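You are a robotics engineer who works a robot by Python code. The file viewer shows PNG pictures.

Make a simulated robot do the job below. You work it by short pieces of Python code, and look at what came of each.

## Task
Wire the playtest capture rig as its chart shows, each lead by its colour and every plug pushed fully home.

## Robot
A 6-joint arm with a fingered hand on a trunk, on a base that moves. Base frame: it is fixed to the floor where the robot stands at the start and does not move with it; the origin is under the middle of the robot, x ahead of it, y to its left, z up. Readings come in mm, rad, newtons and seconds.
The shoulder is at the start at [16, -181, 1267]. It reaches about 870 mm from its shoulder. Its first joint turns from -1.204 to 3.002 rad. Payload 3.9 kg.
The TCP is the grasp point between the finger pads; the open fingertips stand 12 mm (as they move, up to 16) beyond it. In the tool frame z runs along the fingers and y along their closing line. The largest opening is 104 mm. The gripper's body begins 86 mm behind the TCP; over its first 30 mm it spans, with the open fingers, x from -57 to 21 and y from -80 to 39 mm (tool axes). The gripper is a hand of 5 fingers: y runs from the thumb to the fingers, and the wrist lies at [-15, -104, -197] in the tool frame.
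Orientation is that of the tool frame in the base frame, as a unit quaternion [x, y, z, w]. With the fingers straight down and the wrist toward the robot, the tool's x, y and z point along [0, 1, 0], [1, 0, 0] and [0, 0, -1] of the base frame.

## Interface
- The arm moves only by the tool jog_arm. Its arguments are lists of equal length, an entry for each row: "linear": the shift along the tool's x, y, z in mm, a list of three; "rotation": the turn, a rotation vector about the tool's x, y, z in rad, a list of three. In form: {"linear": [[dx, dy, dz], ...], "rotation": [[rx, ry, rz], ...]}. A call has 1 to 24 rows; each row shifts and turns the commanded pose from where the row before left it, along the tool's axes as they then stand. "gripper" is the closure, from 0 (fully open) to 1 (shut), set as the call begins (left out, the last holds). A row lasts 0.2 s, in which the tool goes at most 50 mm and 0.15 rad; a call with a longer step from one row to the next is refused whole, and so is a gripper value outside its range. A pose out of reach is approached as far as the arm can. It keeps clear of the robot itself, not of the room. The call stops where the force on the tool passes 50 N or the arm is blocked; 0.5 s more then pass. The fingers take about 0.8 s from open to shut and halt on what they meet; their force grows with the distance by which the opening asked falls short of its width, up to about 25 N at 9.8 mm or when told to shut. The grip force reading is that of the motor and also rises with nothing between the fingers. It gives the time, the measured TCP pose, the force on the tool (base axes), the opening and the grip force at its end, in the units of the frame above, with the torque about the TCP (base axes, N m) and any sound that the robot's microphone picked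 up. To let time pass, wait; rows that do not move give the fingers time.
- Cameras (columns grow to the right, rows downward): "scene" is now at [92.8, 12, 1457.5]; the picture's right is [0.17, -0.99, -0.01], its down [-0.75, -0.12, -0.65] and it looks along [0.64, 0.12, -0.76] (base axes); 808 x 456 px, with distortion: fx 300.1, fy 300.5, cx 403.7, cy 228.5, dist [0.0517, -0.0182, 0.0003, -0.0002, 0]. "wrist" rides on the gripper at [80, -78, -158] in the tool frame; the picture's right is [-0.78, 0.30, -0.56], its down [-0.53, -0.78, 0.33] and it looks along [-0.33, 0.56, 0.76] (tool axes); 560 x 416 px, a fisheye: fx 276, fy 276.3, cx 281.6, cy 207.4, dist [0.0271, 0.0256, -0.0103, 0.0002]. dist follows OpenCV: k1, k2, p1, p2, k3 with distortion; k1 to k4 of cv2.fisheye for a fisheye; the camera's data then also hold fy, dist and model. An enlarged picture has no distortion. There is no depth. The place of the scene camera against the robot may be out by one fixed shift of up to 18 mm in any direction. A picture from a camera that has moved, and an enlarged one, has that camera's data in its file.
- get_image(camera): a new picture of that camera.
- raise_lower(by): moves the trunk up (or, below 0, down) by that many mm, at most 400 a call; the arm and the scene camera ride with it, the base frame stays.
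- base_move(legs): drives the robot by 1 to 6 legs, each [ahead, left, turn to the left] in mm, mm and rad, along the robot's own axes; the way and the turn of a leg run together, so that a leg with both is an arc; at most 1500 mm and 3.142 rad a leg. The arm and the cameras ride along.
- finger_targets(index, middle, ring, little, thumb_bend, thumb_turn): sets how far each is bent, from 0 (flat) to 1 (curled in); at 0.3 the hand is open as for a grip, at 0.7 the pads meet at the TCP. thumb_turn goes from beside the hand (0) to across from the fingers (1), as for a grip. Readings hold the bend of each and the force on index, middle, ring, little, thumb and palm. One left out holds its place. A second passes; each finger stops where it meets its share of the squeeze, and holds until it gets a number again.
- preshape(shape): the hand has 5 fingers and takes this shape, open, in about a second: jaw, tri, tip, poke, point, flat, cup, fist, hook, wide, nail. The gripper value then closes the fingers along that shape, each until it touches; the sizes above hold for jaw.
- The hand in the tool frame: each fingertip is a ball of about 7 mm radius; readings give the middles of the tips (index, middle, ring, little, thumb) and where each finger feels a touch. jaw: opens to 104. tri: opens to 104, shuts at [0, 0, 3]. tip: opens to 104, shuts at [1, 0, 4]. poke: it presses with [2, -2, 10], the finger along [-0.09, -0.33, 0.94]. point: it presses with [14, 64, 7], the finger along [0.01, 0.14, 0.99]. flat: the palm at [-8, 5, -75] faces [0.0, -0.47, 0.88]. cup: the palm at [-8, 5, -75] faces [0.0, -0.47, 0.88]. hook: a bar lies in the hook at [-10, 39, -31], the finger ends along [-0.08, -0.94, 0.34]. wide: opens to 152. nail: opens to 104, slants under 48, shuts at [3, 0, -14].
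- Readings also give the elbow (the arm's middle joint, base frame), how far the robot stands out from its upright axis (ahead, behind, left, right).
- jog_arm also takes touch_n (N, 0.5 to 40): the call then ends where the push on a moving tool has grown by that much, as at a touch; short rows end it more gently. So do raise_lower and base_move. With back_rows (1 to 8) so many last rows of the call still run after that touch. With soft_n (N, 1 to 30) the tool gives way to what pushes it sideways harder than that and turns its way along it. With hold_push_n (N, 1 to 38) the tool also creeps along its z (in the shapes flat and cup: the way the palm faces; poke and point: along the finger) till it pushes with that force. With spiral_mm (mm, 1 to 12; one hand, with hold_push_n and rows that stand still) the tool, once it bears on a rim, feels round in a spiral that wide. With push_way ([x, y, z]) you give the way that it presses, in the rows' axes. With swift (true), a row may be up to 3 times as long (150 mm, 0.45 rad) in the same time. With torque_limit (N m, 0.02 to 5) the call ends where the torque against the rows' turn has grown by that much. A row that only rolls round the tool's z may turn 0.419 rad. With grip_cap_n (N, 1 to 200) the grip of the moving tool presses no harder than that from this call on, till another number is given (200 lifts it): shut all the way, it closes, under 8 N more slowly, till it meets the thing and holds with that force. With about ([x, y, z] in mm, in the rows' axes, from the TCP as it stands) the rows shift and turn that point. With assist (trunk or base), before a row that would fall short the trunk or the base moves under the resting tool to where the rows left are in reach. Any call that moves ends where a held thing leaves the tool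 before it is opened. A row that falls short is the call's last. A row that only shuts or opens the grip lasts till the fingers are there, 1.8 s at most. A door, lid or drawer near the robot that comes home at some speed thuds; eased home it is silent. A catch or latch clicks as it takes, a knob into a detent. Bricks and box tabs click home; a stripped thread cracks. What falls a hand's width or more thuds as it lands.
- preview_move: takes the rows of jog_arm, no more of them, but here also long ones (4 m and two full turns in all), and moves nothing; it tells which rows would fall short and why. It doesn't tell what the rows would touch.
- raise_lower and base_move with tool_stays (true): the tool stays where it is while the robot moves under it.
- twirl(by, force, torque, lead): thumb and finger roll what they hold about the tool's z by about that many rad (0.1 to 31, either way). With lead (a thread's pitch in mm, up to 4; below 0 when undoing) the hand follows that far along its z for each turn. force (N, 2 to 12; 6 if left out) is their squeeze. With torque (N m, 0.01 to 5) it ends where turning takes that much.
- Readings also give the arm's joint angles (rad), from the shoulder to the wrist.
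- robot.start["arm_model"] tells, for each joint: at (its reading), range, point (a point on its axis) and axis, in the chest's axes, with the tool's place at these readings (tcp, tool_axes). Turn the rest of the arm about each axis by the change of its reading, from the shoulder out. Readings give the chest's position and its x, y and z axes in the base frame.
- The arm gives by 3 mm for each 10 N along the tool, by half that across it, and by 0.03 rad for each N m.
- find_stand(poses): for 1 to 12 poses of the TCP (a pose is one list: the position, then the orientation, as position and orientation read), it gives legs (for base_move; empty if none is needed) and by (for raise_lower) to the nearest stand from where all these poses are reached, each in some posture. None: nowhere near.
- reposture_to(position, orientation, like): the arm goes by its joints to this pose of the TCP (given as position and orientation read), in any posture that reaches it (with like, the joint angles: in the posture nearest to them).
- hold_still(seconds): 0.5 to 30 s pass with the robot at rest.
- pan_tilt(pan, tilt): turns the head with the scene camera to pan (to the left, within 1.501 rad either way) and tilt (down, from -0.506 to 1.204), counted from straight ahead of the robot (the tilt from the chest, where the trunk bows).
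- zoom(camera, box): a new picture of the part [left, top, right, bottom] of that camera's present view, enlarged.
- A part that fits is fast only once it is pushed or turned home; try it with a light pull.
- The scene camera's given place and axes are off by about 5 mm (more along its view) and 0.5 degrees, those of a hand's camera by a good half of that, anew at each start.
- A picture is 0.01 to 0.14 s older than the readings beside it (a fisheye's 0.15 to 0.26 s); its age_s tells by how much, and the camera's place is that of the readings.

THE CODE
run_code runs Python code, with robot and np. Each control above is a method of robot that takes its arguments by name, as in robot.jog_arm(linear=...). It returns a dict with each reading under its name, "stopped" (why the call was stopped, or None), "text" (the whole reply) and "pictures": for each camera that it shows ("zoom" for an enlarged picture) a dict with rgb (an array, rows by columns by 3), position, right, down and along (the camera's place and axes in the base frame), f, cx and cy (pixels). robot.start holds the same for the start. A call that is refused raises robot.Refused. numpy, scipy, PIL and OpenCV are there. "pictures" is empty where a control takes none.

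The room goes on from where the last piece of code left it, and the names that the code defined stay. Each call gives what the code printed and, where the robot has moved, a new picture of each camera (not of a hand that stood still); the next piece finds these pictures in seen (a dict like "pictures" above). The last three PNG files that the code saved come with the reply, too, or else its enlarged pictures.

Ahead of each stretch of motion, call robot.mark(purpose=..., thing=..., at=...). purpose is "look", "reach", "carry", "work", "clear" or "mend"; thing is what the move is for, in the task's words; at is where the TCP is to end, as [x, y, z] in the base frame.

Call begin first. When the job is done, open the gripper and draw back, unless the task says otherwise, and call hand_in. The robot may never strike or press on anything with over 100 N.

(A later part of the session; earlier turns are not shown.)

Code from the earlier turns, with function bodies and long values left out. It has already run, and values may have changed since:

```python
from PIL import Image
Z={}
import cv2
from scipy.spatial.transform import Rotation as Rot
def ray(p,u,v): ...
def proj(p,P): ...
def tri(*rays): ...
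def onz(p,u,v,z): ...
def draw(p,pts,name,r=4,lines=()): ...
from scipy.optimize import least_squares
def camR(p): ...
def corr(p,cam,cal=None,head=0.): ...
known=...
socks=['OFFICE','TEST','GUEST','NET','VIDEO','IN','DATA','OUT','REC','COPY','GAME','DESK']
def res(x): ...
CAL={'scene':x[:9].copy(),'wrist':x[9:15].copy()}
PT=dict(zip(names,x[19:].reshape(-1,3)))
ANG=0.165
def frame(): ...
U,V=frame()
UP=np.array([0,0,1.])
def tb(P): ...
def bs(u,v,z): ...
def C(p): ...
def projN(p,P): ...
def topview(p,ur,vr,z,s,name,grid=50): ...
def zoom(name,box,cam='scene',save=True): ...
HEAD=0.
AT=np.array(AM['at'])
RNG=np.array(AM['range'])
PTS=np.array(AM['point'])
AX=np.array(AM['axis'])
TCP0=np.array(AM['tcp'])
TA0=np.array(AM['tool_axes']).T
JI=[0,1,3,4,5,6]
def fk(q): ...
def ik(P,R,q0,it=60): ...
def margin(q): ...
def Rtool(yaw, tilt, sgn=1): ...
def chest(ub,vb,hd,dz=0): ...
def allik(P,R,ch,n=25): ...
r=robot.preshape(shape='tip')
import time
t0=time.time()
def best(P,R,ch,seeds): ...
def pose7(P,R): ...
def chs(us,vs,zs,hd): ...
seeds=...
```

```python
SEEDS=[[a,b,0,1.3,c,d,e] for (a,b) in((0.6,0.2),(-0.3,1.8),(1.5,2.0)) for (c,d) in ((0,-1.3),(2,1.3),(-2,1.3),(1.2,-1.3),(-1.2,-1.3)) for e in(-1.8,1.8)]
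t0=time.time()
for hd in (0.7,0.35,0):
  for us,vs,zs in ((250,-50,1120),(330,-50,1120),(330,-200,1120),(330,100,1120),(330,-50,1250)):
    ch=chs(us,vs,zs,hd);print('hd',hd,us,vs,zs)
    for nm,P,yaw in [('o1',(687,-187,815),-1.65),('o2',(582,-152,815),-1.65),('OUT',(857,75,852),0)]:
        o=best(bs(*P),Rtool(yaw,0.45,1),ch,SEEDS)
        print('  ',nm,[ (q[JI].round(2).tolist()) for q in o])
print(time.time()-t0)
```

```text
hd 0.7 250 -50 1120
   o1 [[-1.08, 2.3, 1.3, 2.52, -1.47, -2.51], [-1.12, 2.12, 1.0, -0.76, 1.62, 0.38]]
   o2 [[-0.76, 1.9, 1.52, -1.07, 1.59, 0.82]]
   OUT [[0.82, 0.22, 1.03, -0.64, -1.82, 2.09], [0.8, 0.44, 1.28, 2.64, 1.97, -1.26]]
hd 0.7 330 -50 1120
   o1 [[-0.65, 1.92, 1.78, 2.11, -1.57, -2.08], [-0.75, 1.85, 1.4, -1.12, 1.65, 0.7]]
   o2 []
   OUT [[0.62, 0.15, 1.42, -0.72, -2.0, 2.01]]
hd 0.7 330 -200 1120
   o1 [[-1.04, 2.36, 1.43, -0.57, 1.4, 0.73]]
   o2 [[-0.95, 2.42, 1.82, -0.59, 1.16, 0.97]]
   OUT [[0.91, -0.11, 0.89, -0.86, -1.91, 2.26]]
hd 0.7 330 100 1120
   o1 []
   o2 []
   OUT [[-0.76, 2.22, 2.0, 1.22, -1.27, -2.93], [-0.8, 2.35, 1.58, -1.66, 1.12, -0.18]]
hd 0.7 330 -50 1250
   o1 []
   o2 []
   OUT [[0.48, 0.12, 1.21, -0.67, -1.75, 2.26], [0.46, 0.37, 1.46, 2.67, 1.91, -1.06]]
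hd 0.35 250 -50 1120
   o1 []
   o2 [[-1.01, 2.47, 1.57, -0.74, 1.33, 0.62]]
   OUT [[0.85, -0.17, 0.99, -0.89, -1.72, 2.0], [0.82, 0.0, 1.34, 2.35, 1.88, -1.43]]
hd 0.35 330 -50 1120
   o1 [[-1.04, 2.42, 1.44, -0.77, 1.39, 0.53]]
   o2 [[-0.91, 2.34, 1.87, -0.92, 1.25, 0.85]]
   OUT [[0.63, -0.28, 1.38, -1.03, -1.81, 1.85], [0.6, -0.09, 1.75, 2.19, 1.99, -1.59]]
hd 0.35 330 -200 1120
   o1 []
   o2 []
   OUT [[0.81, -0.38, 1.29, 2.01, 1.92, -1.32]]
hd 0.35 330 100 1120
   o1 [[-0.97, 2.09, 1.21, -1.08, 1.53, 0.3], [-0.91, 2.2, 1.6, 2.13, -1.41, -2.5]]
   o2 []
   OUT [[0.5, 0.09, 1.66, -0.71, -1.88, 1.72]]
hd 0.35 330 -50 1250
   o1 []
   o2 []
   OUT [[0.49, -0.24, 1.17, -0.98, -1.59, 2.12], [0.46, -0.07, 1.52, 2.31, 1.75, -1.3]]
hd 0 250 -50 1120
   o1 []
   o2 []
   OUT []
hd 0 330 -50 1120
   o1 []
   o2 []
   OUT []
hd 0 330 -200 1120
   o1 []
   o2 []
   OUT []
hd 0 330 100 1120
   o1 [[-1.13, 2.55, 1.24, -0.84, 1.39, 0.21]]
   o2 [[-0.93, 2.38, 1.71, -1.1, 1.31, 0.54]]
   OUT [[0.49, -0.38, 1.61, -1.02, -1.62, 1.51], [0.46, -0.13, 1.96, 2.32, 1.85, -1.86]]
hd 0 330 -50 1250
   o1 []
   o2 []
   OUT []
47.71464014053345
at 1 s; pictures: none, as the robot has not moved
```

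```python
s2=[[0.8,0.3,0,1,-0.5,-1.6,2.4],[0.8,0.3,0,1,2.5,1.6,-0.5]]
t0=time.time()
for ub in (230,290):
 for hd in (0.3,0,-0.3,-0.6):
  for vb in (100,200,300,400):
    for dz in (70,0,-70):
        ch=chest(ub,vb,hd,dz);row=[]
        for nm,P,yaw in [('o1',(687,-187,815),-1.65),('o2',(582,-152,815),-1.65)]:
            o=best(bs(*P),Rtool(yaw,0.55,1),ch,s2)
            if o: row.append((nm,[ (q[JI].round(2).tolist()) for q in o]))
        if row: print(ub,hd,vb,dz,row)
print(time.time()-t0)
```

```text
230 -0.3 200 70 [('o2', [[0.64, -0.06, 0.8, 2.49, 1.99, -0.08]])]
230 -0.3 300 70 [('o2', [[0.87, 0.1, 0.37, 2.57, 1.75, -0.07]])]
230 -0.3 400 0 [('o2', [[0.94, 0.25, 0.47, 2.58, 1.82, -0.29]])]
230 -0.3 400 -70 [('o2', [[0.85, 0.09, 0.63, -0.61, -1.96, 2.93]])]
290 0 200 70 [('o1', [[0.62, 0.27, 0.77, 2.8, 2.0, -0.0]])]
290 0 400 -70 [('o1', [[0.8, 0.43, 0.61, -0.35, -1.96, 2.97]])]
290 -0.3 300 70 [('o2', [[0.48, 0.15, 1.06, 2.59, 2.01, -0.25]])]
290 -0.3 400 70 [('o2', [[0.7, 0.29, 0.65, 2.66, 1.77, -0.26]])]
290 -0.3 400 0 [('o2', [[0.62, 0.13, 0.82, -0.56, -1.91, 2.95]])]
290 -0.6 200 70 [('o2', [[0.53, -0.31, 0.92, 2.19, 1.93, -0.24]])]
290 -0.6 300 70 [('o2', [[0.78, -0.13, 0.54, 2.36, 1.77, -0.19]])]
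290 -0.6 400 0 [('o2', [[0.95, 0.0, 0.49, 2.4, 1.78, -0.36]])]
290 -0.6 400 -70 [('o2', [[0.87, -0.15, 0.58, -0.8, -1.88, 2.87]])]
11.05771017074585
at 1 s; pictures: none, as the robot has not moved
```

```python
AXN=AX/np.maximum(np.linalg.norm(AX,axis=1,keepdims=True),1e-9)
def rodb(a,th):
    K=np.array([[0,-a[2],a[1]],[a[2],0,-a[0]],[-a[1],a[0],0]])
    return np.eye(3)+np.sin(th)[:,None,None]*K+(1-np.cos(th))[:,None,None]*(K@K)
def fkb(Q):
    n=len(Q);R=np.tile(np.eye(3),(n,1,1));t=np.zeros((n,3));ps=[];ax=[]
    for i in JI:
        ps.append(R@PTS[i]+t);ax.append(R@AXN[i])
        Ri=rodb(AXN[i],Q[:,i]-AT[i]);t=np.einsum('nij,nj->ni',R,PTS[i]-Ri@PTS[i])+t;R=R@Ri
    return R@TCP0+t,R@TA0,np.stack(ps,1),np.stack(ax,1)
def ikb(P,R,Q,it=35):
    Q=Q.copy()
    for _ in range(it):
        p,r,ps,ax=fkb(Q)
        e=np.concatenate([(P-p)/300,Rot.from_matrix(R@r.transpose(0,2,1)).as_rotvec()],1)
        J=np.concatenate([np.cross(ax,p[:,None]-ps)/300,ax],2).transpose(0,2,1)
        dq=np.einsum('nij,ni->nj',J,np.linalg.solve(J@J.transpose(0,2,1)+1e-3*np.eye(6),e[...,None])[...,0])
        dq*=np.minimum(1,0.4/np.maximum(np.abs(dq).max(1),1e-9))[:,None]
        Q[:,JI]+=dq;Q=np.clip(Q,RNG[:,0],RNG[:,1])
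    m=np.minimum(Q-RNG[:,0],RNG[:,1]-Q)[:,JI].min(1)
    return Q,np.where(np.linalg.norm(e,axis=1)<3e-3,m,-1)
FAM={'down-':[0.7,0.2,0,1.2,-0.5,-1.5,1.6],'down+':[0.7,0.3,0,1.2,2.4,1.6,-1.2],'up+':[-0.7,2.0,0,1.4,-1.3,1.3,0.]}
def wmap(fam,hd,dzs,yaw,tilt=0.45,sgn=1,seed=None):
    du=np.arange(750,249,-50);dv=np.arange(200,-601,-50)
    G=np.array([(a,b) for a in du for b in dv]);Rb=Rot.from_rotvec([0,0,ANG+hd]).as_matrix()
    P=(G[:,:1]*U+G[:,1:]*V-dzs*UP)@Rb+PTS[1];R=np.tile(Rb.T@Rtool(yaw,tilt,sgn),(len(G),1,1))
    Q,m=ikb(P,R,np.tile(np.array(seed or FAM[fam],float),(len(G),1)))
    m=m.reshape(len(du),len(dv))
    return [''.join('.' if x<0 else str(min(9,int(x*10))) for x in row) for row in m]
def show(cols):
    print(' '*4+''.join(f'{c[0]:<20}' for c in cols))
    for i,a in enumerate(range(750,249,-50)): print(a,'   '.join(c[1][i] for c in cols))
for fam in ('down-','up+'):
  for dzs in (400,280):
    print(fam,dzs,'yaw0; columns dv=200..-600')
    show([(f'hd{h}',wmap(fam,h,dzs,0)) for h in (-0.3,0,0.35,0.7,1.05)])
for dzs in (420,310):
    print('up+ orange',dzs)
    show([(f'hd{h}',wmap('up+',h,dzs,-1.65)) for h in (0,0.35,0.7,1.05,1.4)])
```

```text
down- 400 yaw0; columns dv=200..-600
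    hd-0.3              hd0                 hd0.35              hd0.7               hd1.05              
750 .................   .................   .................   .................   .................
700 .................   .................   .................   .................   .................
650 ......01123......   ..001233454......   ..234567764......   ..355566775......   ..355554445......
600 .......012344....   ...0112345674....   1223455567885....   34444445566.7....   3333332..........
550 .......0124456...   ....0123567887...   01234444567897...   3322223443...44..   211111...........
500 .......01345677..   .....1235667898..   0012333445678982.   22211123.......5.   10001............
450 .......013467787.   .....02355678998.   ..013333355...08.   11111110.........   0...0............
400 .......0235678996   .....013556789997   ...1232333......6   1110001..........   .................
350 ........245678999   ......13445565689   ....13223........   0111000..........   .................
300 ........234567999   ......03333.....6   ....02222........   .011100..........   .................
250 .......0223455689   ......0112.......   .....111.........   ...0211..........   .................
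down- 280 yaw0; columns dv=200..-600
    hd-0.3              hd0                 hd0.35              hd0.7               hd1.05              
750 .................   .................   .................   .................   .................
700 ......0012.......   ...0123343.......   ...3556654.......   ...3555665.......   ...44445664......
650 .......012342....   ...0122345662....   .233444455673....   .333333345625....   .32222...........
600 .......0123455...   ....0123455676...   11222223345677...   221111124........   10000............
550 .......01235667..   .....1233445677..   012211112345788..   1000000..........   .................
500 ........12455677.   .....02223345678.   .011110012.....7.   0.....1..........   .................
450 ........133445687   ......12222456787   ..0110001........   .................   .................
400 ........133345678   ......12113....79   ...010...........   .................   .................
350 ........122346778   ......0101.......   ....10...........   .................   .................
300 ........011....89   .......00........   .....0...........   ..0..............   .................
250 .................   .................   .................   ...0.............   .................
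up+ 400 yaw0; columns dv=200..-600
    hd-0.3              hd0                 hd0.35              hd0.7               hd1.05              
750 .................   .................   .................   .................   .................
700 .................   .................   .................   .................   .................
650 .................   .................   .................   .................   ........453......
600 .................   .................   .................   ............3....   .......5....2....
550 .................   .................   .................   ........005245...   .....0...........
500 .................   .................   .................   .......02.....0..   ....02...........
450 .................   .................   .........012.36..   ......02.........   ....0............
400 .................   ............0....   ........01......3   ......0..........   ....0............
350 .................   ..........01110..   ........0........   ......0..........   ....0............
300 ............00...   ..........1.....7   ........2........   ......2..........   .....2...........
250 ............0000.   .........0.......   .................   .................   .................
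up+ 280 yaw0; columns dv=200..-600
    hd-0.3              hd0                 hd0.35              hd0.7               hd1.05              
750 .................   .................   .................   .................   .................
700 .................   .................   .................   .................   .......00........
650 .................   .................   .................   .....0011110.....   ...0136.....1....
600 .................   .................   .......011110....   ....01235....4...   ..024............
550 .................   ...........00....   .......02334320..   ....1246.........   01233............
500 .................   ..........01210..   .......135.....5.   ....135..........   0135.............
450 .............00..   ..........134331.   .......25........   ....14...........   .124.............
400 ............0121.   .........145...51   .......3.........   ....04...........   .023.............
350 ...........123321   .........3.......   .................   ....02...........   ..14.............
300 ..........14...53   ........1........   .................   .....1...........   ..02.............
250 .........0.......   .................   .................   .................   ...00............
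up+ orange 420
    hd0                 hd0.35              hd0.7               hd1.05              hd1.4               
750 .................   .................   .................   .................   .................
700 .................   .................   .................   .................   .................
650 .................   .................   .................   .................   .................
600 .................   .................   .................   .................   .................
550 .................   .................   .................   .................   .................
500 .................   .................   .................   .................   .................
450 .................   .................   .................   .........1.......   .....1.221.......
400 .................   .................   .................   ........2333.....   .................
350 .................   .................   ...........221...   ......0......0...   .................
300 .................   .................   ........0....32..   .....0........1..   .................
250 .................   ............2231.   .......0.......0.   .................   ..0..............
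up+ orange 310
    hd0                 hd0.35              hd0.7               hd1.05              hd1.4               
750 .................   .................   .................   .................   .................
700 .................   .................   .................   .................   .................
650 .................   .................   .................   .................   .................
600 .................   .................   .................   .................   .................
550 .................   .................   .................   .................   .................
500 .................   .................   .................   .................   ......000........
450 .................   .................   .................   .....02....1.....   ...2.............
400 .................   .......000.......   ....001122010....   ...021...........   .02..............
350 ..........0......   ......0111111....   ...01122......2..   .0122............   03...............
300 .........01100...   ......122331.110.   ...1233........1.   0123.............   24...............
250 ........0122210..   .....0234........   ...123...........   0124.............   2................
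at 1 s; pictures: none, as the robot has not moved
```

```python
def seedfor(yaw,sgn):
    a=yaw if sgn>0 else yaw+np.pi
    return [0.6,0.2,0,1.4,-0.3 if a<1.5 else 0.3,-1.5,float(np.clip(1.6-a,-2.6,2.6))]
def scan(tasks,ubs,vbs,hds,dzs=(0,),top=8):
    S=[(a,b,c,d) for a in ubs for b in vbs for c in hds for d in dzs];M=[];QQ=[]
    CH=[chest(*s) for s in S];c=np.array([x[0] for x in CH]);Rc=np.array([x[1] for x in CH])
    for P,yaw,tilt,sgn in tasks:
        Pp=np.einsum('nji,nj->ni',Rc,bs(*P)-c);Rr=Rc.transpose(0,2,1)@Rtool(yaw,tilt,sgn)
        Q,m=ikb(Pp,Rr,np.tile(np.array(seedfor(yaw,sgn)),(len(S),1)));M.append(m);QQ.append(Q)
    M=np.array(M);o=np.argsort(-M.min(0))[:top]
    for i in o: print(S[i],M[:,i].round(2))
    return [q[o[0]] for q in QQ]
TA=[((582,-152,815),-1.65,0.1,-1),((582,-152,900),-1.65,0.1,-1),((680,0,815),0.2,0.1,-1),((680,0,900),0.2,0.1,-1),((828,-46,815),0,0.5,1),((828,-46,950),0,0.5,1),((750,-20,930),1.57,0.2,1)]
for q in scan(TA,(100,130,160,190,220),range(-100,351,50),(-0.2,0,0.2,0.4,0.6),(0,60,-60)): print(q)
TB=[((857,439,852),0,0.5,1),((780,439,900),0,0.5,1),((857,307,852),0,0.5,1),((850,232,815),-0.15,0.5,1),((857,193,852),0,0.5,1),((815,130,815),0,0.5,1),((815,130,900),0,0.5,1)]
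for q in scan(TB,(130,160,190,220),range(300,801,50),(-0.2,0,0.2,0.4,0.6),(0,60,-60)): print(q)
TC=[((540,268,815),2.05,0.5,1),((615,337,815),2.1,0.5,1),((540,268,900),2.05,0.5,1),((857,133,852),0,0.5,1),((700,200,900),1,0.5,1),((857,-22,852),0,0.5,1)]
for q in scan(TC,(70,100,130,160,190,220),range(200,701,50),(-0.2,0,0.2,0.4,0.6,0.8),(0,60,-60)): print(q)
```

```text
(130, 100, 0.4, 60) [0.61 0.34 0.5  0.37 0.39 0.48 0.74]
(100, 50, 0.6, 60) [0.6  0.33 0.65 0.57 0.3  0.45 0.8 ]
(160, 0, 0.4, 60) [0.45 0.31 0.49 0.3  0.31 0.28 0.44]
(160, 100, 0.4, 60) [0.55 0.27 0.51 0.4  0.46 0.46 0.69]
(160, 50, 0.4, 60) [0.54 0.27 0.49 0.34 0.38 0.37 0.6 ]
(130, 0, 0.6, 60) [0.55 0.27 0.64 0.52 0.43 0.38 0.71]
(130, -100, 0.6, 0) [0.36 0.27 0.48 0.3  0.27 0.31 0.48]
(160, -50, 0.6, 60) [0.47 0.26 0.61 0.45 0.39 0.34 0.58]
[-0.406  0.482  0.     1.902 -0.082 -1.003  0.785]
[-0.494  0.752  0.     2.17   0.054 -1.199  0.969]
[ 0.358  0.408  0.     1.299  1.021 -1.504 -1.505]
[ 0.345  0.501  0.     1.563  1.113 -1.633 -1.288]
[ 0.719  0.073  0.     0.429 -0.828 -1.101  2.481]
[ 0.636  0.082  0.     1.045 -0.709 -1.487  2.098]
[ 0.247  0.375  0.     1.707  0.262 -1.264  0.518]
(190, 650, 0.4, 60) [0.58 0.47 0.82 0.66 0.83 0.74 0.85]
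(190, 700, 0.2, 0) [0.47 0.46 0.72 0.57 0.69 0.61 0.92]
(220, 700, 0.2, 0) [0.47 0.44 0.74 0.82 0.93 0.86 0.86]
(220, 750, 0.2, 0) [0.57 0.44 0.83 0.69 0.76 0.59 0.98]
(220, 700, 0.4, 60) [0.67 0.44 0.83 0.71 0.88 0.74 0.76]
(220, 700, 0.2, 60) [0.46 0.44 0.71 0.47 0.65 0.45 0.97]
(220, 650, 0.4, 60) [0.57 0.44 0.76 0.69 0.85 0.77 0.71]
(190, 600, 0.4, 60) [0.48 0.44 0.73 0.67 0.87 0.8  0.81]
[ 0.45   0.174  0.     1.001 -0.64  -1.292  2.22 ]
[ 0.208  0.158  0.     1.516 -0.622 -1.54   2.091]
[ 0.348  0.426  0.     1.034 -0.389 -1.183  2.157]
[ 0.439  0.483  0.     0.693 -0.399 -1.024  2.307]
[ 0.334  0.613  0.     0.87  -0.206 -0.985  2.103]
[ 0.218  0.681  0.     0.774 -0.139 -0.8    2.151]
[ 0.03   0.86   0.     1.187  0.083 -1.076  2.153]
(70, 250, 0.8, 60) [0.61 0.86 0.39 0.38 0.67 0.56]
(160, 350, 0.2, 60) [0.59 0.42 0.34 0.39 0.46 0.37]
(100, 350, 0.6, 60) [0.58 0.8  0.33 0.55 0.64 0.42]
(100, 300, 0.6, 60) [0.57 0.78 0.33 0.47 0.66 0.54]
(220, 450, 0, 60) [0.58 0.49 0.33 0.38 0.56 0.36]
(100, 250, 0.8, 60) [0.54 0.77 0.33 0.57 0.58 0.61]
(130, 300, 0.4, 60) [0.58 0.52 0.33 0.39 0.57 0.51]
(130, 350, 0.4, 60) [0.57 0.67 0.32 0.49 0.65 0.43]
[-0.489  0.621  0.     1.908  0.612 -0.55   0.65 ]
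[-0.1    0.511  0.     1.655  0.77  -0.763  0.365]
[-0.676  0.965  0.     2.121  0.382 -0.49   1.204]
[ 0.71   0.449  0.     0.411 -0.497 -1.15   2.459]
[-0.283  0.697  0.     1.842 -0.068 -1.091  1.935]
[ 0.436  0.685  0.     0.595 -0.2   -1.059  2.337]
at 1 s; pictures: none, as the robot has not moved
```

```python
RD=r
def upd(r,show=True):
    global RD,HEAD
    RD=r;HEAD=r['robot x, y, heading'][2]
    if show:
        Rm=Rot.from_quat(r['orientation']).as_matrix()
        print('t',r['time_s'],'stop',r['stopped'],'tcp',tb(r['position']).round(1),'F',tb(r['wrist_force']).round(1),'w',r['width'],'gf',r['finger_force'],'q',np.array(r['joint angles'])[JI].round(2), 'snd',[l for l in r['text'].split('\n') if 'sound' in l.lower() or 'heard' in l.lower()])
    return r
def cur(): return np.array(RD['position'],float),Rot.from_quat(RD['orientation']).as_matrix()
def leg_to(ub,vb,hd):
    x,y,h=RD['robot x, y, heading'];T=bs(ub,vb,0);th=ANG+hd-h
    d=Rot.from_rotvec([0,0,-h]).apply(T-[x,y,0])[:2]
    if abs(th)>1e-3:
        Vm=np.array([[np.sin(th),-(1-np.cos(th))],[1-np.cos(th),np.sin(th)]])/th;d=np.linalg.solve(Vm,d)
    return [float(d[0]),float(d[1]),float(th)]
def look_at(P):
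    x,y,h=RD['robot x, y, heading'];c=np.array(RD['chest position'])+Rot.from_rotvec([0,0,h]).apply([60,0,190])
    d=bs(*P)-c
    return upd(robot.pan_tilt(pan=float(np.arctan2(d[1],d[0])-h),tilt=float(min(1.2,np.arctan2(-d[2],np.hypot(d[0],d[1])-40)))),False)
def snap(name,cam='scene',save=False):
    p=robot.get_image(camera=cam)['pictures'][cam];p['cam']=cam;p['head']=HEAD;Z[name]=p
    if save: Image.fromarray(p['rgb']).save(name+'.png')
    return p
robot.mark(purpose='reach',thing='orange lead plug',at=bs(582,-152,815).tolist())
r=upd(robot.base_move(legs=[leg_to(150,100,0.4)]));print(r['robot x, y, heading'],bs(150,100,0))
r=upd(robot.raise_lower(by=50));print(r['text'])
look_at((740,30,830))
```

```text
t 3.0 stop None tcp [ 590.4   78.7 1053.7] F [0.2 0.1 0.1] w 103.9 gf 0.0 q [ 0.46  0.51  2.33 -2.58  2.02 -2.76] snd []
[131.2, 118.3, 0.551] [131.538 123.28    0.   ]
t 4.2 stop None tcp [ 592.2   80.1 1104.6] F [-1.  -1.2 -0.2] w 103.9 gf 0.1 q [ 0.45  0.5   2.31 -2.6   2.01 -2.78] snd []
time_s: 4.2
position: [571.0, 176.3, 1104.6]
orientation: [0.488, 0.873, 0.002, -0.003]
wrist_force: [-0.8, -1.3, -0.2]
torque: [0.01, 0.03, 0.01]
width: 103.9
finger_force: 0.1
shape: tip
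bend: [0.3, 0.93, 0.95, 0.96, 0.3, 0.97]
finger forces: [0.1, 0.0, 0.0, 0.0, 0.0, 0.1]
fingertips: [[1.6, 58.1, 1.6], [-8.5, -4.1, -46.7], [-24.9, -7.1, -54.8], [-36.0, -8.4, -61.9], [0.3, -60.6, 1.6]]
joint angles: [0.449, 0.497, 0.0, 2.309, -2.595, 2.014, -2.777]
elbow: [447.5, -84.4, 1067.9]
trunk travel left (down, up): [-420.0, 37.0]
robot x, y, heading: [131.2, 118.3, 0.551]
stands out: [470.0, 319.0, 294.0, 414.0]
chest position: [109.0, 103.9, 1314.1]
chest axes: [[0.8528, 0.5222, -0.0055], [-0.5222, 0.8528, 0.0028], [0.0061, 0.0005, 1.0]]
head pan, tilt: [0.171, 0.836]
at 6 s; pictures: scene, wrist
```

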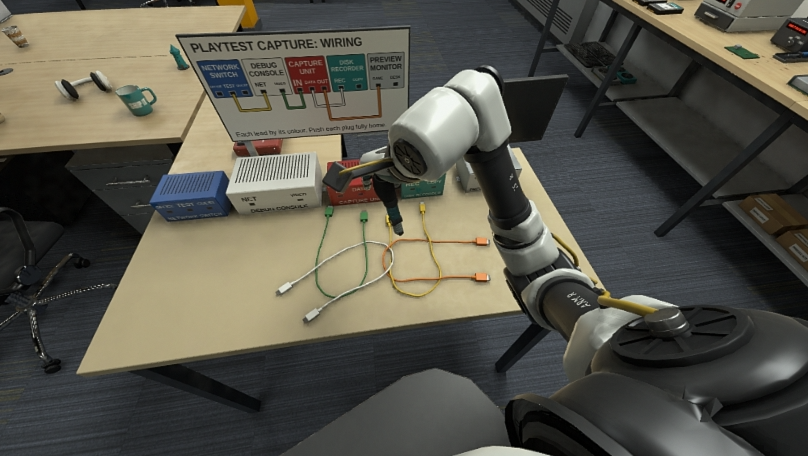

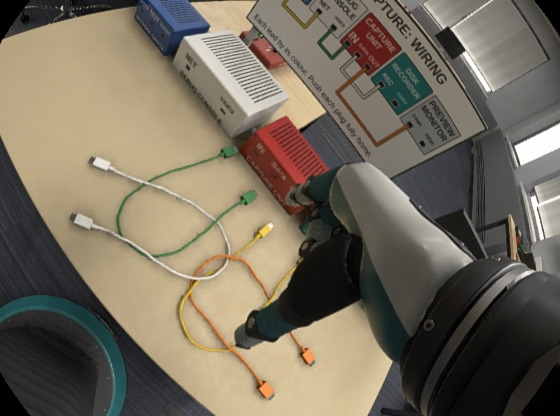

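```python
def zat(name,P,cam='scene',half=None,save=True,base=None):
    b=base if base is not None else snap('_'+cam,cam)
    u,v=proj(C(b),P);H,W=b['rgb'].shape[:2]
    hw=half or (67 if cam=='scene' else 45);hh=hw*456/808 if cam=='scene' else hw
    u=np.clip(u,hw,W-hw);v=np.clip(v,hh,H-hh)
    return zoom(name,[u-hw,v-hh,u+hw,v+hh],cam,save)
UF=877.;ZS=851.7
SV={s:tb(PT[s])[1] for s in socks}
def faceview(p,v0,z0,hv,hz,s,uf=None):
    p=C(p);vs=v0+hv-(np.arange(int(2*hv*s))+.5)/s;zs=z0+hz-(np.arange(int(2*hz*s))+.5)/s
    P=(uf or UF)*U+vs[None,:,None]*V+zs[:,None,None]*UP
    m=projN(p,P).astype(np.float32)
    return cv2.remap(p['rgb'],m[...,0],m[...,1],cv2.INTER_CUBIC)
b1=snap('S1');w1=snap('W1','wrist')
for s in socks:
    zat('s1_'+s,bs(UF,SV[s],ZS),'scene',save=False,base=b1)
    zat('w1_'+s,bs(UF,SV[s],ZS),'wrist',save=False,base=w1)
def src0(s):
    return 'z1' if s in('OFFICE','TEST','GUEST','NET','VIDEO') else 'z2'
rows=[]
for s in socks:
    rows.append(np.hstack([faceview(k,SV[s],ZS,30,16,4) for k in (src0(s),'w1' if s not in('GAME','DESK') else 'w2','s1_'+s,'w1_'+s)]))
Image.fromarray(np.vstack(rows[:6])).save('f1.png');Image.fromarray(np.vstack(rows[6:])).save('f2.png')
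```

```text
at 6 s; pictures: f1.png, f2.png
```

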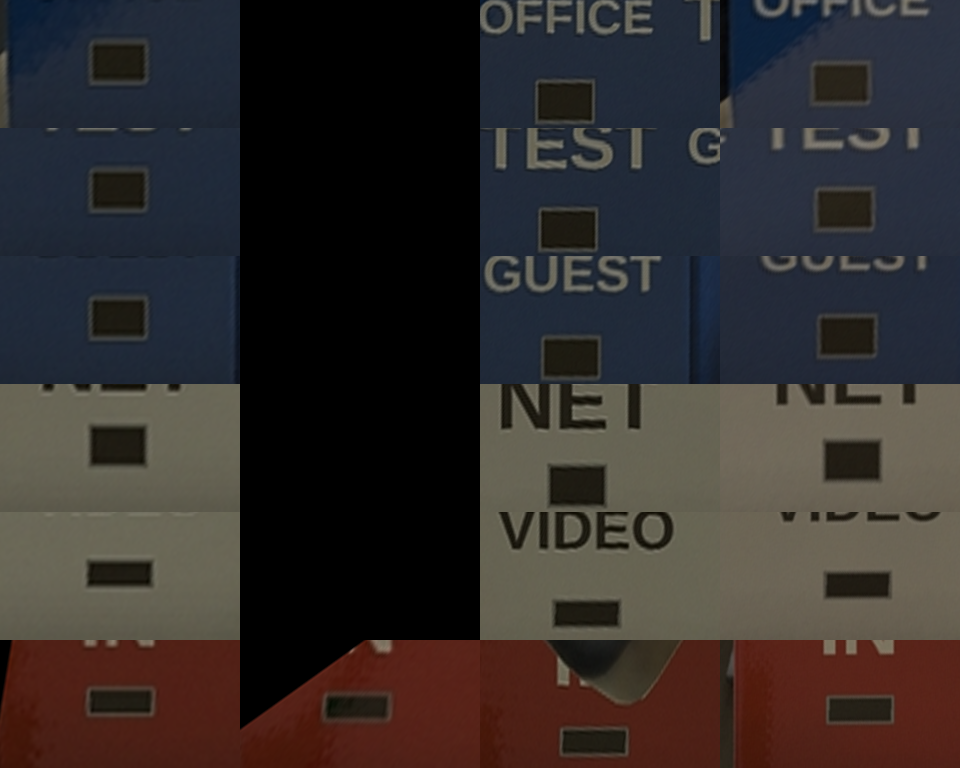

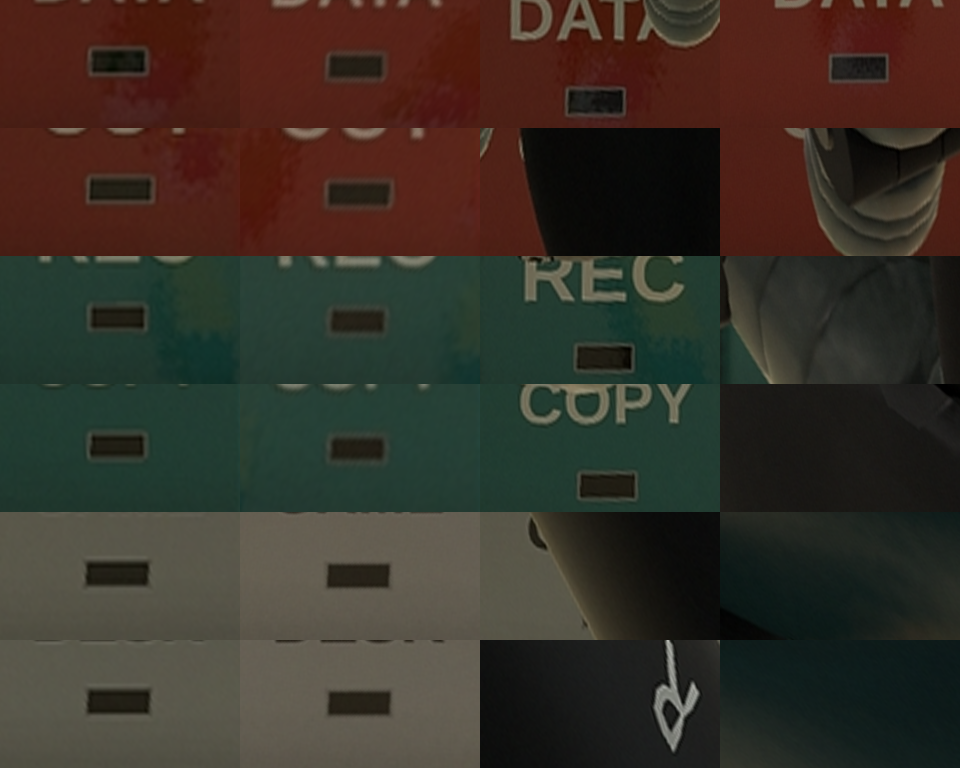

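```python
SZ={s:(13.6,9.8) for s in('OFFICE','TEST','GUEST','NET')};SZ.update({s:(15.8,6.0) for s in('VIDEO','IN','OUT','GAME','DESK')});SZ.update({s:(13.6,6.0) for s in('DATA','REC','COPY')})
from scipy.ndimage import gaussian_filter
def findsock(k,s,hv=24,hz=18,sc=8):
    im=faceview(k,SV[s],ZS,hv,hz,sc).astype(np.float32).mean(2)
    w,h=SZ[s];Wt=int((w+4)*sc);Ht=int((h+4)*sc)
    X=np.abs((np.arange(Wt)+.5-Wt/2)/sc)[None];Y=np.abs((np.arange(Ht)+.5-Ht/2)/sc)[:,None]
    d=np.maximum(X-w/2,Y-h/2)
    T=np.where(d<0,0,np.where(d<0.8,1.0,0.35 if s not in('NET','VIDEO','GAME','DESK') else 1.0)).astype(np.float32)
    T=gaussian_filter(T,2)
    m=cv2.matchTemplate(im,T,cv2.TM_CCOEFF_NORMED);_,mx,_,(x,y)=cv2.minMaxLoc(m)
    v=SV[s]+hv-(x+Wt/2)/sc;z=ZS+hz-(y+Ht/2)/sc
    return mx,v,z,proj(C(k),bs(UF,v,z))
SO={s:[] for s in socks}
for s in socks:
    ks=[src0(s)]+(['w1'] if s in('IN','DATA','OUT','REC','COPY') else ['w2'] if s in('GAME','DESK') else [])
    if s not in('OUT','GAME','DESK'): ks.append('s1_'+s)
    if s in socks[:7]: ks.append('w1_'+s)
    for k in ks:
        mx,v,z,px=findsock(k,s);print(s,k,round(mx,2),round(v-SV[s],1),round(z-ZS,1),end=' | ')
        if mx>0.5: SO[s].append((k,*px))
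    print()
def corr(p,cam,cal=None):
    c=(cal or CAL)[cam];Rc=camR(p)
    pos=np.array(p['position'],float)+Rc@c[:3]
    if cam=='scene':
        pos=pos+Rot.from_rotvec([0,0,p.get('head',0.)]).apply(c[6:9])
        if len(c)>9: pos=pos+c[9:12]
    Rn=Rc@Rot.from_rotvec(c[3:6]).as_matrix()
    q=dict(p);q.update(position=pos,right=Rn[:,0],down=Rn[:,1],along=Rn[:,2]);return q
EXTRA=[]  # (known point, picture, u, v, sigma px)
for Q,k,u,v in known: EXTRA.append((Q,k,u,v,5))
def bundle():
    global CAL,ANG,U,V,UF,ZS,SV
    keys=set(o[0] for s in socks for o in SO[s])|set(e[1] for e in EXTRA)
    poses=sorted(set(tuple(np.round(Z[k]['position'],0)) for k in keys));pi={k:poses.index(tuple(np.round(Z[k]['position'],0))) for k in keys}
    def res(x):
        cal={'scene':x[:12],'wrist':x[12:18]};zs,ang,dd=x[18:21];vs=x[21:33];e=x[33:].reshape(-1,6)
        Cc={}
        for k in keys:
            c={kk:vv.copy() for kk,vv in cal.items()};c[Z[k]['cam']][:6]+=e[pi[k]]
            Cc[k]=corr(Z[k],Z[k]['cam'],c)
        r=[x[:3]/np.array([3,3,5]),x[3:6]/0.006,x[6:12]/10,x[12:15]/np.array([2.5,2.5,3.5]),x[15:18]/0.004,e[:,:3]/0.4,e[:,3:]/0.0008]
        u=np.array([np.cos(ang),np.sin(ang),0]);vv=np.array([-np.sin(ang),np.cos(ang),0])
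        for s,v in zip(socks,vs):
            P=dd*u+v*vv+zs*UP
            for k,a,b in SO[s]:
                r.append((proj(Cc[k],P)-[a,b])/Cc[k]['f']*np.linalg.norm(P-Cc[k]['position'])/0.3)
        for Q,k,a,b,sg in EXTRA: r.append((proj(Cc[k],Q)-[a,b])/sg)
        return np.concatenate([np.ravel(a) for a in r])
    x0=np.concatenate([np.r_[CAL['scene'],0,0,0][:12],CAL['wrist'],[ZS,ANG,UF],[SV[s] for s in socks],np.zeros(6*len(poses))])
    s=least_squares(res,x0,x_scale='jac');x=s.x
    sd=np.sqrt(np.diag(np.linalg.inv(s.jac.T@s.jac)))
    CAL={'scene':x[:12].copy(),'wrist':x[12:18].copy()};ZS,ANG,UF=x[18:21];SV=dict(zip(socks,x[21:33]));U,V=frame()
    print('cost',round(s.cost,1),len(s.fun),CAL,'\nZS,ANG,UF',x[18:21],sd[18:21],'\n',{k:round(v,1) for k,v in SV.items()},sd[21:33].round(1))
    return s
s=bundle()
```

```text
OFFICE z1 0.9 0.4 0.5 | OFFICE s1_OFFICE 0.93 8.8 -9.4 | OFFICE w1_OFFICE 0.92 -0.2 -4.9 | 
TEST z1 0.9 0.4 0.5 | TEST s1_TEST 0.93 8.0 -9.4 | TEST w1_TEST 0.93 -1.1 -4.4 | 
GUEST z1 0.89 0.4 0.5 | GUEST s1_GUEST 0.95 7.2 -9.5 | GUEST w1_GUEST 0.93 -1.9 -4.0 | 
NET z1 0.98 0.5 0.5 | NET s1_NET 0.98 5.6 -9.5 | NET w1_NET 0.98 -3.1 -3.2 | 
VIDEO z1 0.98 0.1 0.5 | VIDEO s1_VIDEO 0.97 3.4 -9.5 | VIDEO w1_VIDEO 0.98 -4.4 -2.2 | 
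IN z2 0.94 -0.1 0.6 | IN w1 0.88 0.8 -0.8 | IN s1_IN 0.95 1.5 -9.5 | IN w1_IN 0.94 -5.0 -1.5 | 
DATA z2 0.92 0.4 0.6 | DATA w1 0.92 1.0 -0.6 | DATA s1_DATA 0.91 1.1 -9.5 | DATA w1_DATA 0.92 -4.8 -1.0 | 
OUT z2 0.9 -0.1 0.6 | OUT w1 0.91 0.2 -0.5 | 
REC z2 0.88 0.6 0.6 | REC w1 0.88 0.6 -0.4 | REC s1_REC 0.92 -1.1 -9.5 | 
COPY z2 0.9 0.6 0.4 | COPY w1 0.88 0.6 -0.2 | COPY s1_COPY 0.96 -1.9 -9.5 | 
GAME z2 0.99 0.6 0.5 | GAME w2 0.99 0.4 0.0 | 
DESK z2 0.99 0.4 0.5 | DESK w2 0.99 0.1 0.1 | 
cost 36.8 132 {'scene': array([-1.638, -0.384,  3.207,  0.002,  0.005, -0.003,  2.106, -7.107, -9.202, 11.212, 14.625, -9.202]), 'wrist': array([ 4.462,  0.759, 17.382, -0.001,  0.006,  0.004])} 
ZS,ANG,UF [833.238   0.166 893.007] [2.877 0.002 2.698] 
 {'OFFICE': np.float64(644.9), 'TEST': np.float64(593.6), 'GUEST': np.float64(542.3), 'NET': np.float64(429.5), 'VIDEO': np.float64(296.5), 'IN': np.float64(181.8), 'DATA': np.float64(122.2), 'OUT': np.float64(62.7), 'REC': np.float64(-34.8), 'COPY': np.float64(-100.4), 'GAME': np.float64(-247.1), 'DESK': np.float64(-329.1)} [3.2 3.  2.8 2.4 2.2 2.1 2.  2.  2.1 2.2 2.6 2.9]
at 6 s; pictures: none, as the robot has not moved
```

```python
print(s.fun[-14:],s.fun[:18],s.fun[18:18+24])
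for k in ('S0','W0','S1','W1','w1_IN','s1_IN'): print(k,{a:b for a,b in Z[k].items() if a!='rgb'})
E0=list(EXTRA);EXTRA=[];s=bundle();print(s.fun[:42])
EXTRA=[e for e in E0 if e[1]=='h1'];s=bundle();print(s.fun[:42])
```

```text
[-1.03   0.824 -0.469 -0.535 -0.544 -0.802  0.633  2.483 -0.152  1.95  -0.463  1.714  2.286 -2.541] [-0.546 -0.128  0.641  0.408  0.842 -0.457  0.211 -0.711 -0.92   1.121  1.463 -0.92   1.785  0.303  4.966 -0.135  1.476  1.072] [-0.098  0.248  0.116  0.026 -0.266 -0.065  0.686  0.473  0.59   0.016 -0.479  0.088 -0.416  0.054 -0.111 -0.465  0.119  0.249  0.519 -0.006 -0.31  -0.216
  0.219 -0.028]
S0 {'position': array([  92.8,   12. , 1457.5]), 'right': array([ 0.17 , -0.986, -0.006]), 'down': array([-0.746, -0.124, -0.655]), 'along': array([ 0.645,  0.116, -0.756]), 'f': 300.1, 'cx': 403.7, 'cy': 228.5, 'fy': 300.5, 'dist': array([ 0.052, -0.018,  0.   , -0.   ,  0.   ]), 'model': 'radial', 'age_s': 0.097, 'cam': 'scene'}
W0 {'position': array([ 325.7,  -99.7, 1211.4]), 'right': array([ 0.297, -0.778,  0.553]), 'down': array([-0.776, -0.534, -0.334]), 'along': array([ 0.556, -0.33 , -0.763]), 'f': 276.0, 'cx': 281.6, 'cy': 207.4, 'fy': 276.3, 'dist': array([ 0.027,  0.026, -0.01 ,  0.   ]), 'model': 'fisheye', 'age_s': 0.181, 'cam': 'wrist'}
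S1 {'position': array([ 216.1,  116.2, 1501.4]), 'right': array([ 0.026, -1.   ,  0.   ]), 'down': array([-0.793, -0.021, -0.609]), 'along': array([ 0.608,  0.015, -0.793]), 'f': 300.1, 'cx': 403.7, 'cy': 228.5, 'fy': 300.5, 'dist': array([ 0.052, -0.018,  0.   , -0.   ,  0.   ]), 'model': 'radial', 'age_s': 0.112, 'cam': 'scene', 'head': 0.551}
W1 {'position': array([ 463.5,  204.3, 1261.7]), 'right': array([ 0.659, -0.508,  0.554]), 'down': array([-0.383, -0.861, -0.335]), 'along': array([ 0.648,  0.009, -0.762]), 'f': 276.0, 'cx': 281.6, 'cy': 207.4, 'fy': 276.3, 'dist': array([ 0.027,  0.026, -0.01 ,  0.   ]), 'model': 'fisheye', 'age_s': 0.196, 'cam': 'wrist', 'head': 0.551}
w1_IN {'position': array([ 463.5,  204.3, 1261.7]), 'right': array([ 0.659, -0.508,  0.554]), 'down': array([-0.383, -0.861, -0.335]), 'along': array([ 0.648,  0.009, -0.762]), 'f': 1600.7, 'cx': 445.2, 'cy': 626.0, 'age_s': 0.196, 'cam': 'wrist', 'head': 0.551}
s1_IN {'position': array([ 216.1,  116.2, 1501.4]), 'right': array([ 0.026, -1.   ,  0.   ]), 'down': array([-0.793, -0.021, -0.609]), 'along': array([ 0.608,  0.015, -0.793]), 'f': 1826.3, 'cx': 787.8, 'cy': 439.5, 'age_s': 0.112, 'cam': 'scene', 'head': 0.551}
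cost 5.3 112 {'scene': array([-1.473, -0.506,  2.643,  0.003,  0.001, -0.004,  0.841, -1.386, -5.958,  7.324, 13.55 , -5.958]), 'wrist': array([-0.425, -1.418, -0.36 ,  0.001,  0.005,  0.004])} 
ZS,ANG,UF [852.442   0.167 873.483] [4.404 0.003 4.964] 
 {'OFFICE': np.float64(643.1), 'TEST': np.float64(592.6), 'GUEST': np.float64(542.1), 'NET': np.float64(431.1), 'VIDEO': np.float64(300.2), 'IN': np.float64(187.4), 'DATA': np.float64(129.0), 'OUT': np.float64(70.6), 'REC': np.float64(-24.9), 'COPY': np.float64(-89.2), 'GAME': np.float64(-232.9), 'DESK': np.float64(-313.2)} [3.4 3.2 3.  2.6 2.3 2.3 2.3 2.5 2.7 3.  3.7 4.1]
[-0.491 -0.169  0.529  0.429  0.125 -0.664  0.084 -0.139 -0.596  0.732  1.355 -0.596 -0.17  -0.567 -0.103  0.267  1.27   0.915 -0.084  0.042 -0.068  0.019
 -0.065  0.11   0.153 -0.094  0.219 -0.18   0.003 -0.231 -0.053 -0.067  0.082  0.11   0.084 -0.17   0.045  0.518 -0.351  0.009 -0.264  0.534]
cost 5.9 118 {'scene': array([-1.432, -0.459,  2.475,  0.003,  0.002, -0.003,  0.614, -1.755, -5.779,  7.035, 13.115, -5.779]), 'wrist': array([ 0.487, -0.639, -0.625,  0.   ,  0.006,  0.005])} 
ZS,ANG,UF [852.508   0.166 873.601] [4.232 0.003 4.483] 
 {'OFFICE': np.float64(643.1), 'TEST': np.float64(592.5), 'GUEST': np.float64(542.0), 'NET': np.float64(430.9), 'VIDEO': np.float64(299.9), 'IN': np.float64(187.0), 'DATA': np.float64(128.5), 'OUT': np.float64(70.1), 'REC': np.float64(-25.5), 'COPY': np.float64(-89.9), 'GAME': np.float64(-233.8), 'DESK': np.float64(-314.1)} [3.4 3.2 2.9 2.5 2.2 2.2 2.2 2.3 2.5 2.7 3.3 3.6]
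[-0.477 -0.153  0.495  0.478  0.256 -0.497  0.061 -0.175 -0.578  0.704  1.311 -0.578  0.195 -0.255 -0.179  0.076  1.392  1.164 -0.082  0.063 -0.045  0.019
 -0.083  0.085  0.257 -0.026  0.271 -0.226 -0.015 -0.292 -0.076 -0.008  0.048  0.14   0.042 -0.114 -0.063  0.627 -0.282  0.078 -0.348  0.515]
at 6 s; pictures: none, as the robot has not moved
```

```python
P0={'o1':(684,-187),'o2':(580,-152),'y1':(799,55),'y2':(829,-49),'g1':(853,228),'g2':(820,126),'w1':(615,333),'w2':(540,264)}
for n,(u,v) in P0.items():
    zat('s1p'+n,bs(u,v,815),'scene',half=25,save=False,base=b1)
    zat('w1p'+n,bs(u,v,815),'wrist',half=24,save=False,base=w1)
def tile(keys,name,cols=4,size=400):
    ims=[]
    for k in keys:
        im=Z[k]['rgb'] if isinstance(k,str) else k
        h,w=im.shape[:2];m=min(h,w);im=im[(h-m)//2:(h+m)//2,(w-m)//2:(w+m)//2]
        ims.append(cv2.resize(im,(size,size),interpolation=cv2.INTER_AREA))
    while len(ims)%cols: ims.append(np.zeros_like(ims[0]))
    Image.fromarray(np.vstack([np.hstack(ims[i:i+cols]) for i in range(0,len(ims),cols)])).save(name+'.png')
tile(['s1p'+n for n in P0],'t1');tile(['w1p'+n for n in P0],'t2')
```

```text
at 6 s; pictures: t1.png, t2.png
```

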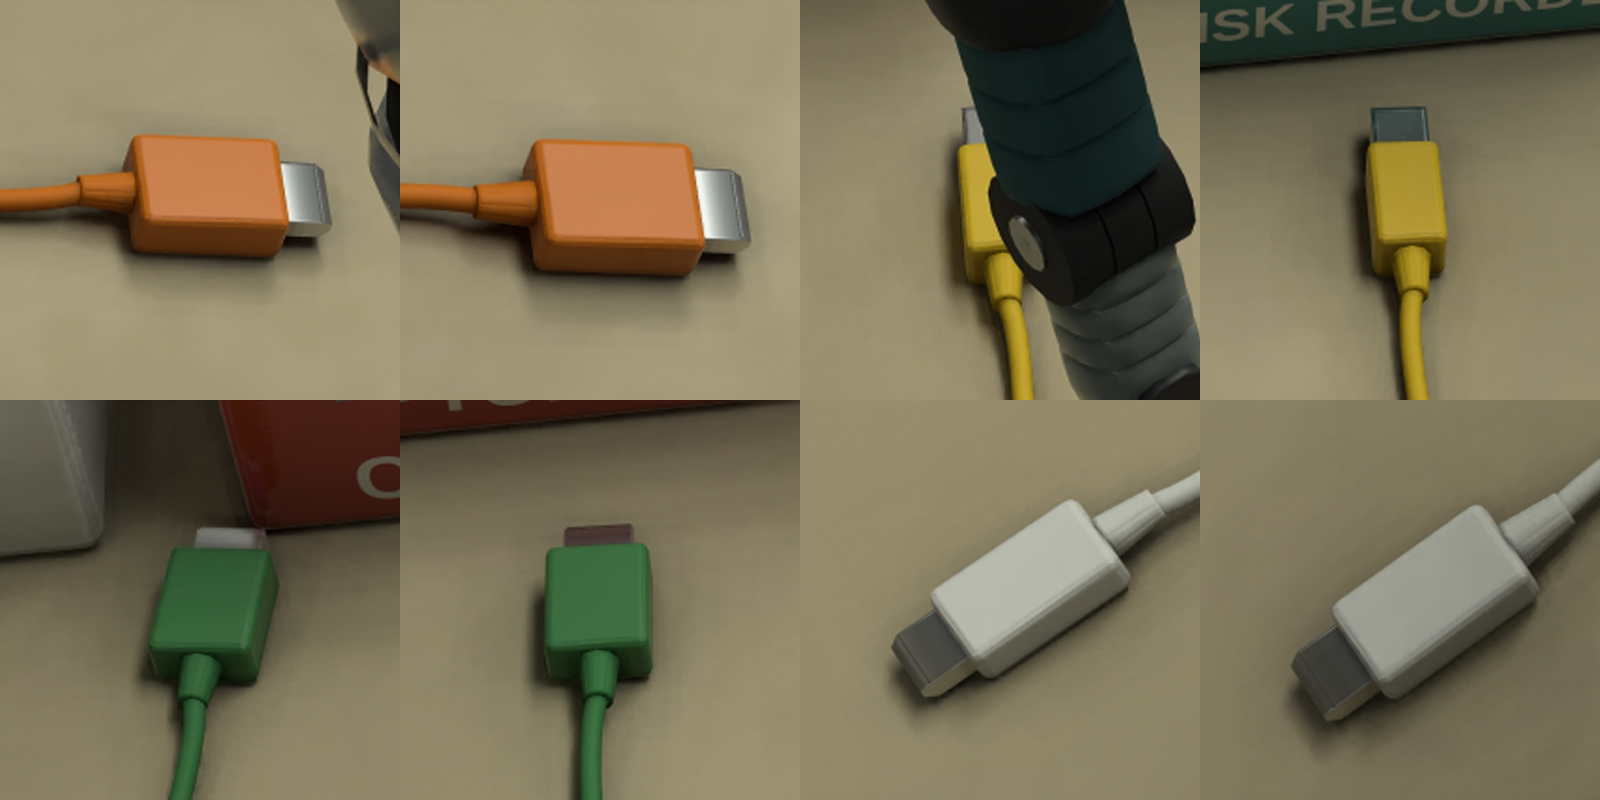

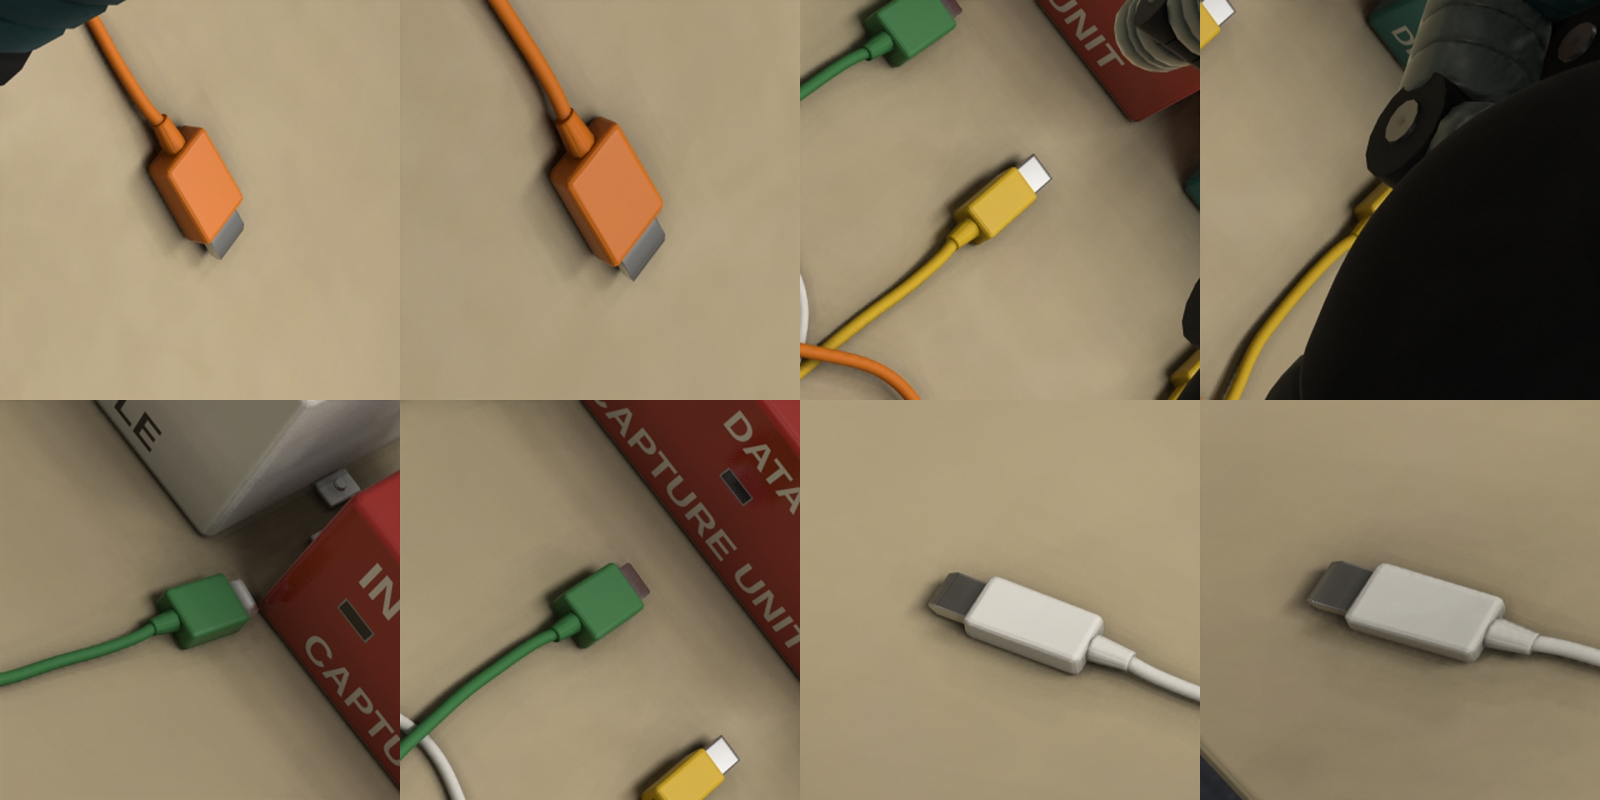

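```python
from scipy.spatial import ConvexHull
def cmask(rgb,col):
    f=cv2.GaussianBlur(rgb,(0,0),1.0).astype(np.float32)+1;R_,G_,B_=f[...,0],f[...,1],f[...,2]
    if col=='o': m=(R_/G_>1.45)&(G_/B_>1.45)&(R_>60)
    if col=='y': m=(B_/(R_+G_)<0.235)&(R_/G_<1.45)&(R_/G_>0.95)&(R_>45)
    if col=='g': m=(G_/R_>1.3)&(G_/B_>1.3)
    if col=='w': m=(B_/(R_+G_)>0.435)&(G_>0.6*np.percentile(G_,99))&(R_/G_<1.15)&(R_/G_>0.85)
    return cv2.morphologyEx(m.astype(np.uint8),cv2.MORPH_OPEN,np.ones((3,3),np.uint8))
SPH=np.array([[i,j,k] for i in(-1,0,1) for j in(-1,0,1) for k in(-1,0,1) if (i,j,k)!=(0,0,0)],float);SPH/=np.linalg.norm(SPH,axis=1,keepdims=True)
CORN=np.array([[i,j,k] for i in(-1,1) for j in(-1,1) for k in(-1,1)],float)
def bodypts(d,rho=1.8):
    return np.vstack([c*(np.array(d)/2-rho)+rho*SPH[(SPH*c>=0).all(1)] for c in CORN])
def hulld(pts2,q):
    E=ConvexHull(pts2).equations;return (q@E[:,:2].T+E[:,2]).max(1)
def Rplug(yaw,pitch=0,roll=0):  # columns: nose, left, up in base
    return Rot.from_euler('ZYX',[ANG+yaw,-pitch,roll]).as_matrix()
def relpts(d):
    a=np.linspace(0,2*np.pi,12,endpoint=False)
    return np.vstack([np.c_[np.full(12,-d[0]/2+0.5),5*np.cos(a),5*np.sin(a)],np.c_[np.full(12,-d[0]/2-30),7*np.cos(a),7*np.sin(a)]])
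def contour(k,col):
    m=cmask(Z[k]['rgb'],col);cs,_=cv2.findContours(m,cv2.RETR_EXTERNAL,cv2.CHAIN_APPROX_NONE)
    cs=[c[:,0] for c in cs if len(c)>40]
    if not cs: return np.zeros((0,2))
    q=np.vstack(cs).astype(float)[::3];H,W=m.shape
    return q[(q[:,0]>1)&(q[:,1]>1)&(q[:,0]<W-2)&(q[:,1]<H-2)]
DIM={'o':[30,22,12.],'g':[30,22,12.],'y':[30,16,14.],'w':[32,18,11.]}
NOSE={'o':[10,14,4.6],'g':[10,14,4.6],'y':[12,12,8.],'w':[12,12,4.6]}
def fitplug(keys,col,x0,free,d0=None,show=None,gates=(8,4,2,1.2)):
    # x = u,v,z,yaw,pitch,roll,L,W,H
    x=np.r_[x0,d0 or DIM[col]].astype(float);free=list(free);Cs={k:C(k) for k in keys};Qs={k:contour(k,col) for k in keys}
    def dist(x,k,q):
        P=bs(*x[:3]);R=Rplug(*x[3:6]);sc=np.linalg.norm(np.dot(P-Cs[k]['position'],Cs[k]['along']))/Cs[k]['f']
        return (hulld(projN(Cs[k],P+bodypts(x[6:])@R.T),q)+0.5)*sc
    for g in gates:
        sel={}
        for k in keys:
            q=Qs[k];P=bs(*x[:3]);R=Rplug(*x[3:6])
            if len(q)==0: sel[k]=q;continue
            sel[k]=q[(np.abs(dist(x,k,q))<g)&(hulld(projN(Cs[k],P+relpts(x[6:])@R.T),q)>0)]
        def f(y):
            xx=x.copy();xx[free]=y;return np.concatenate([dist(xx,k,sel[k]) for k in keys if len(sel[k])])
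        s=least_squares(f,x[free],loss='soft_l1',f_scale=0.3,x_scale=np.array([1,1,1,.05,.05,.05,1,1,1])[free]);x[free]=s.x
    if show: overlay(keys,col,x,show,sel)
    return x,float(np.sqrt(np.mean(s.fun**2))),len(s.fun)
def overlay(keys,col,x,name,sel=None):
    ims=[]
    for k in keys:
        im=Z[k]['rgb'].copy();P=bs(*x[:3]);R=Rplug(*x[3:6]);p=C(k)
        h=projN(p,P+bodypts(x[6:])@R.T);h=h[ConvexHull(h).vertices]
        cv2.polylines(im,[(h*16).astype(np.int32)],True,(255,0,255),1,cv2.LINE_AA,4)
        n=np.array(NOSE[col]);c=projN(p,P+(CORN*n/2+[x[6]/2+n[0]/2,0,0])@R.T)
        for i in range(8):
            for j in range(i):
                if np.abs(CORN[i]-CORN[j]).sum()==2: cv2.line(im,tuple((c[i]*16).astype(int)),tuple((c[j]*16).astype(int)),(0,255,255),1,cv2.LINE_AA,4)
        if sel is not None:
            for a,b in sel[k]: im[int(b),int(a)]=(0,0,255)
        ims.append(im)
    tile(ims,name,cols=min(3,len(ims)),size=520)
FIT={}
for n,keys,yaw in [('o1',['s1po1','w1po1','d'],-1.7),('o2',['s1po2','w1po2','d'],-1.7),('g1',['s1pg1','w1pg1','b'],-0.25),('g2',['s1pg2','w1pg2','b'],-0.05),('y1',['w1py1','b','x2'],0),('y2',['s1py2','b'],-0.1),('w1',['s1pw1','w1pw1','c'],2.1),('w2',['s1pw2','w1pw2','c'],2.1)]:
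    x,e,m=fitplug(keys,n[0],[*P0[n],814,yaw,0,0],[0,1,2,3,6,7,8] if n!='y2' else [0,1,3,6,7],show='fit'+n if n in('o2','y1','w2') else None);FIT[n]=x
    print(n,x,round(e,2),m)
```

```text
o1 [ 686.088 -187.788  813.633   -1.756    0.       0.      27.827   21.065   11.665] 0.21 329
o2 [ 579.966 -154.091  813.652   -1.744    0.       0.      27.819   21.078   11.832] 0.26 376
g1 [849.626 226.078 815.079  -0.168   0.      0.     27.606  20.654  11.708] 0.26 291
g2 [816.332 125.612 816.392  -0.062   0.      0.     28.24   20.5    10.575] 0.23 290
y1 [795.277  55.087 816.482  -0.054   0.      0.     27.7    15.218  12.976] 0.36 184
y2 [826.478 -49.363 814.     -0.106   0.      0.     26.908  14.71   14.   ] 0.39 169
w1 [613.65  329.419 820.092   2.172   0.      0.     35.222  16.584   2.888] 0.3 317
w2 [538.649 258.197 819.422   2.153   0.      0.     27.696  16.559   3.313] 0.33 375
at 6 s; pictures: fito2.png, fity1.png, fitw2.png
```

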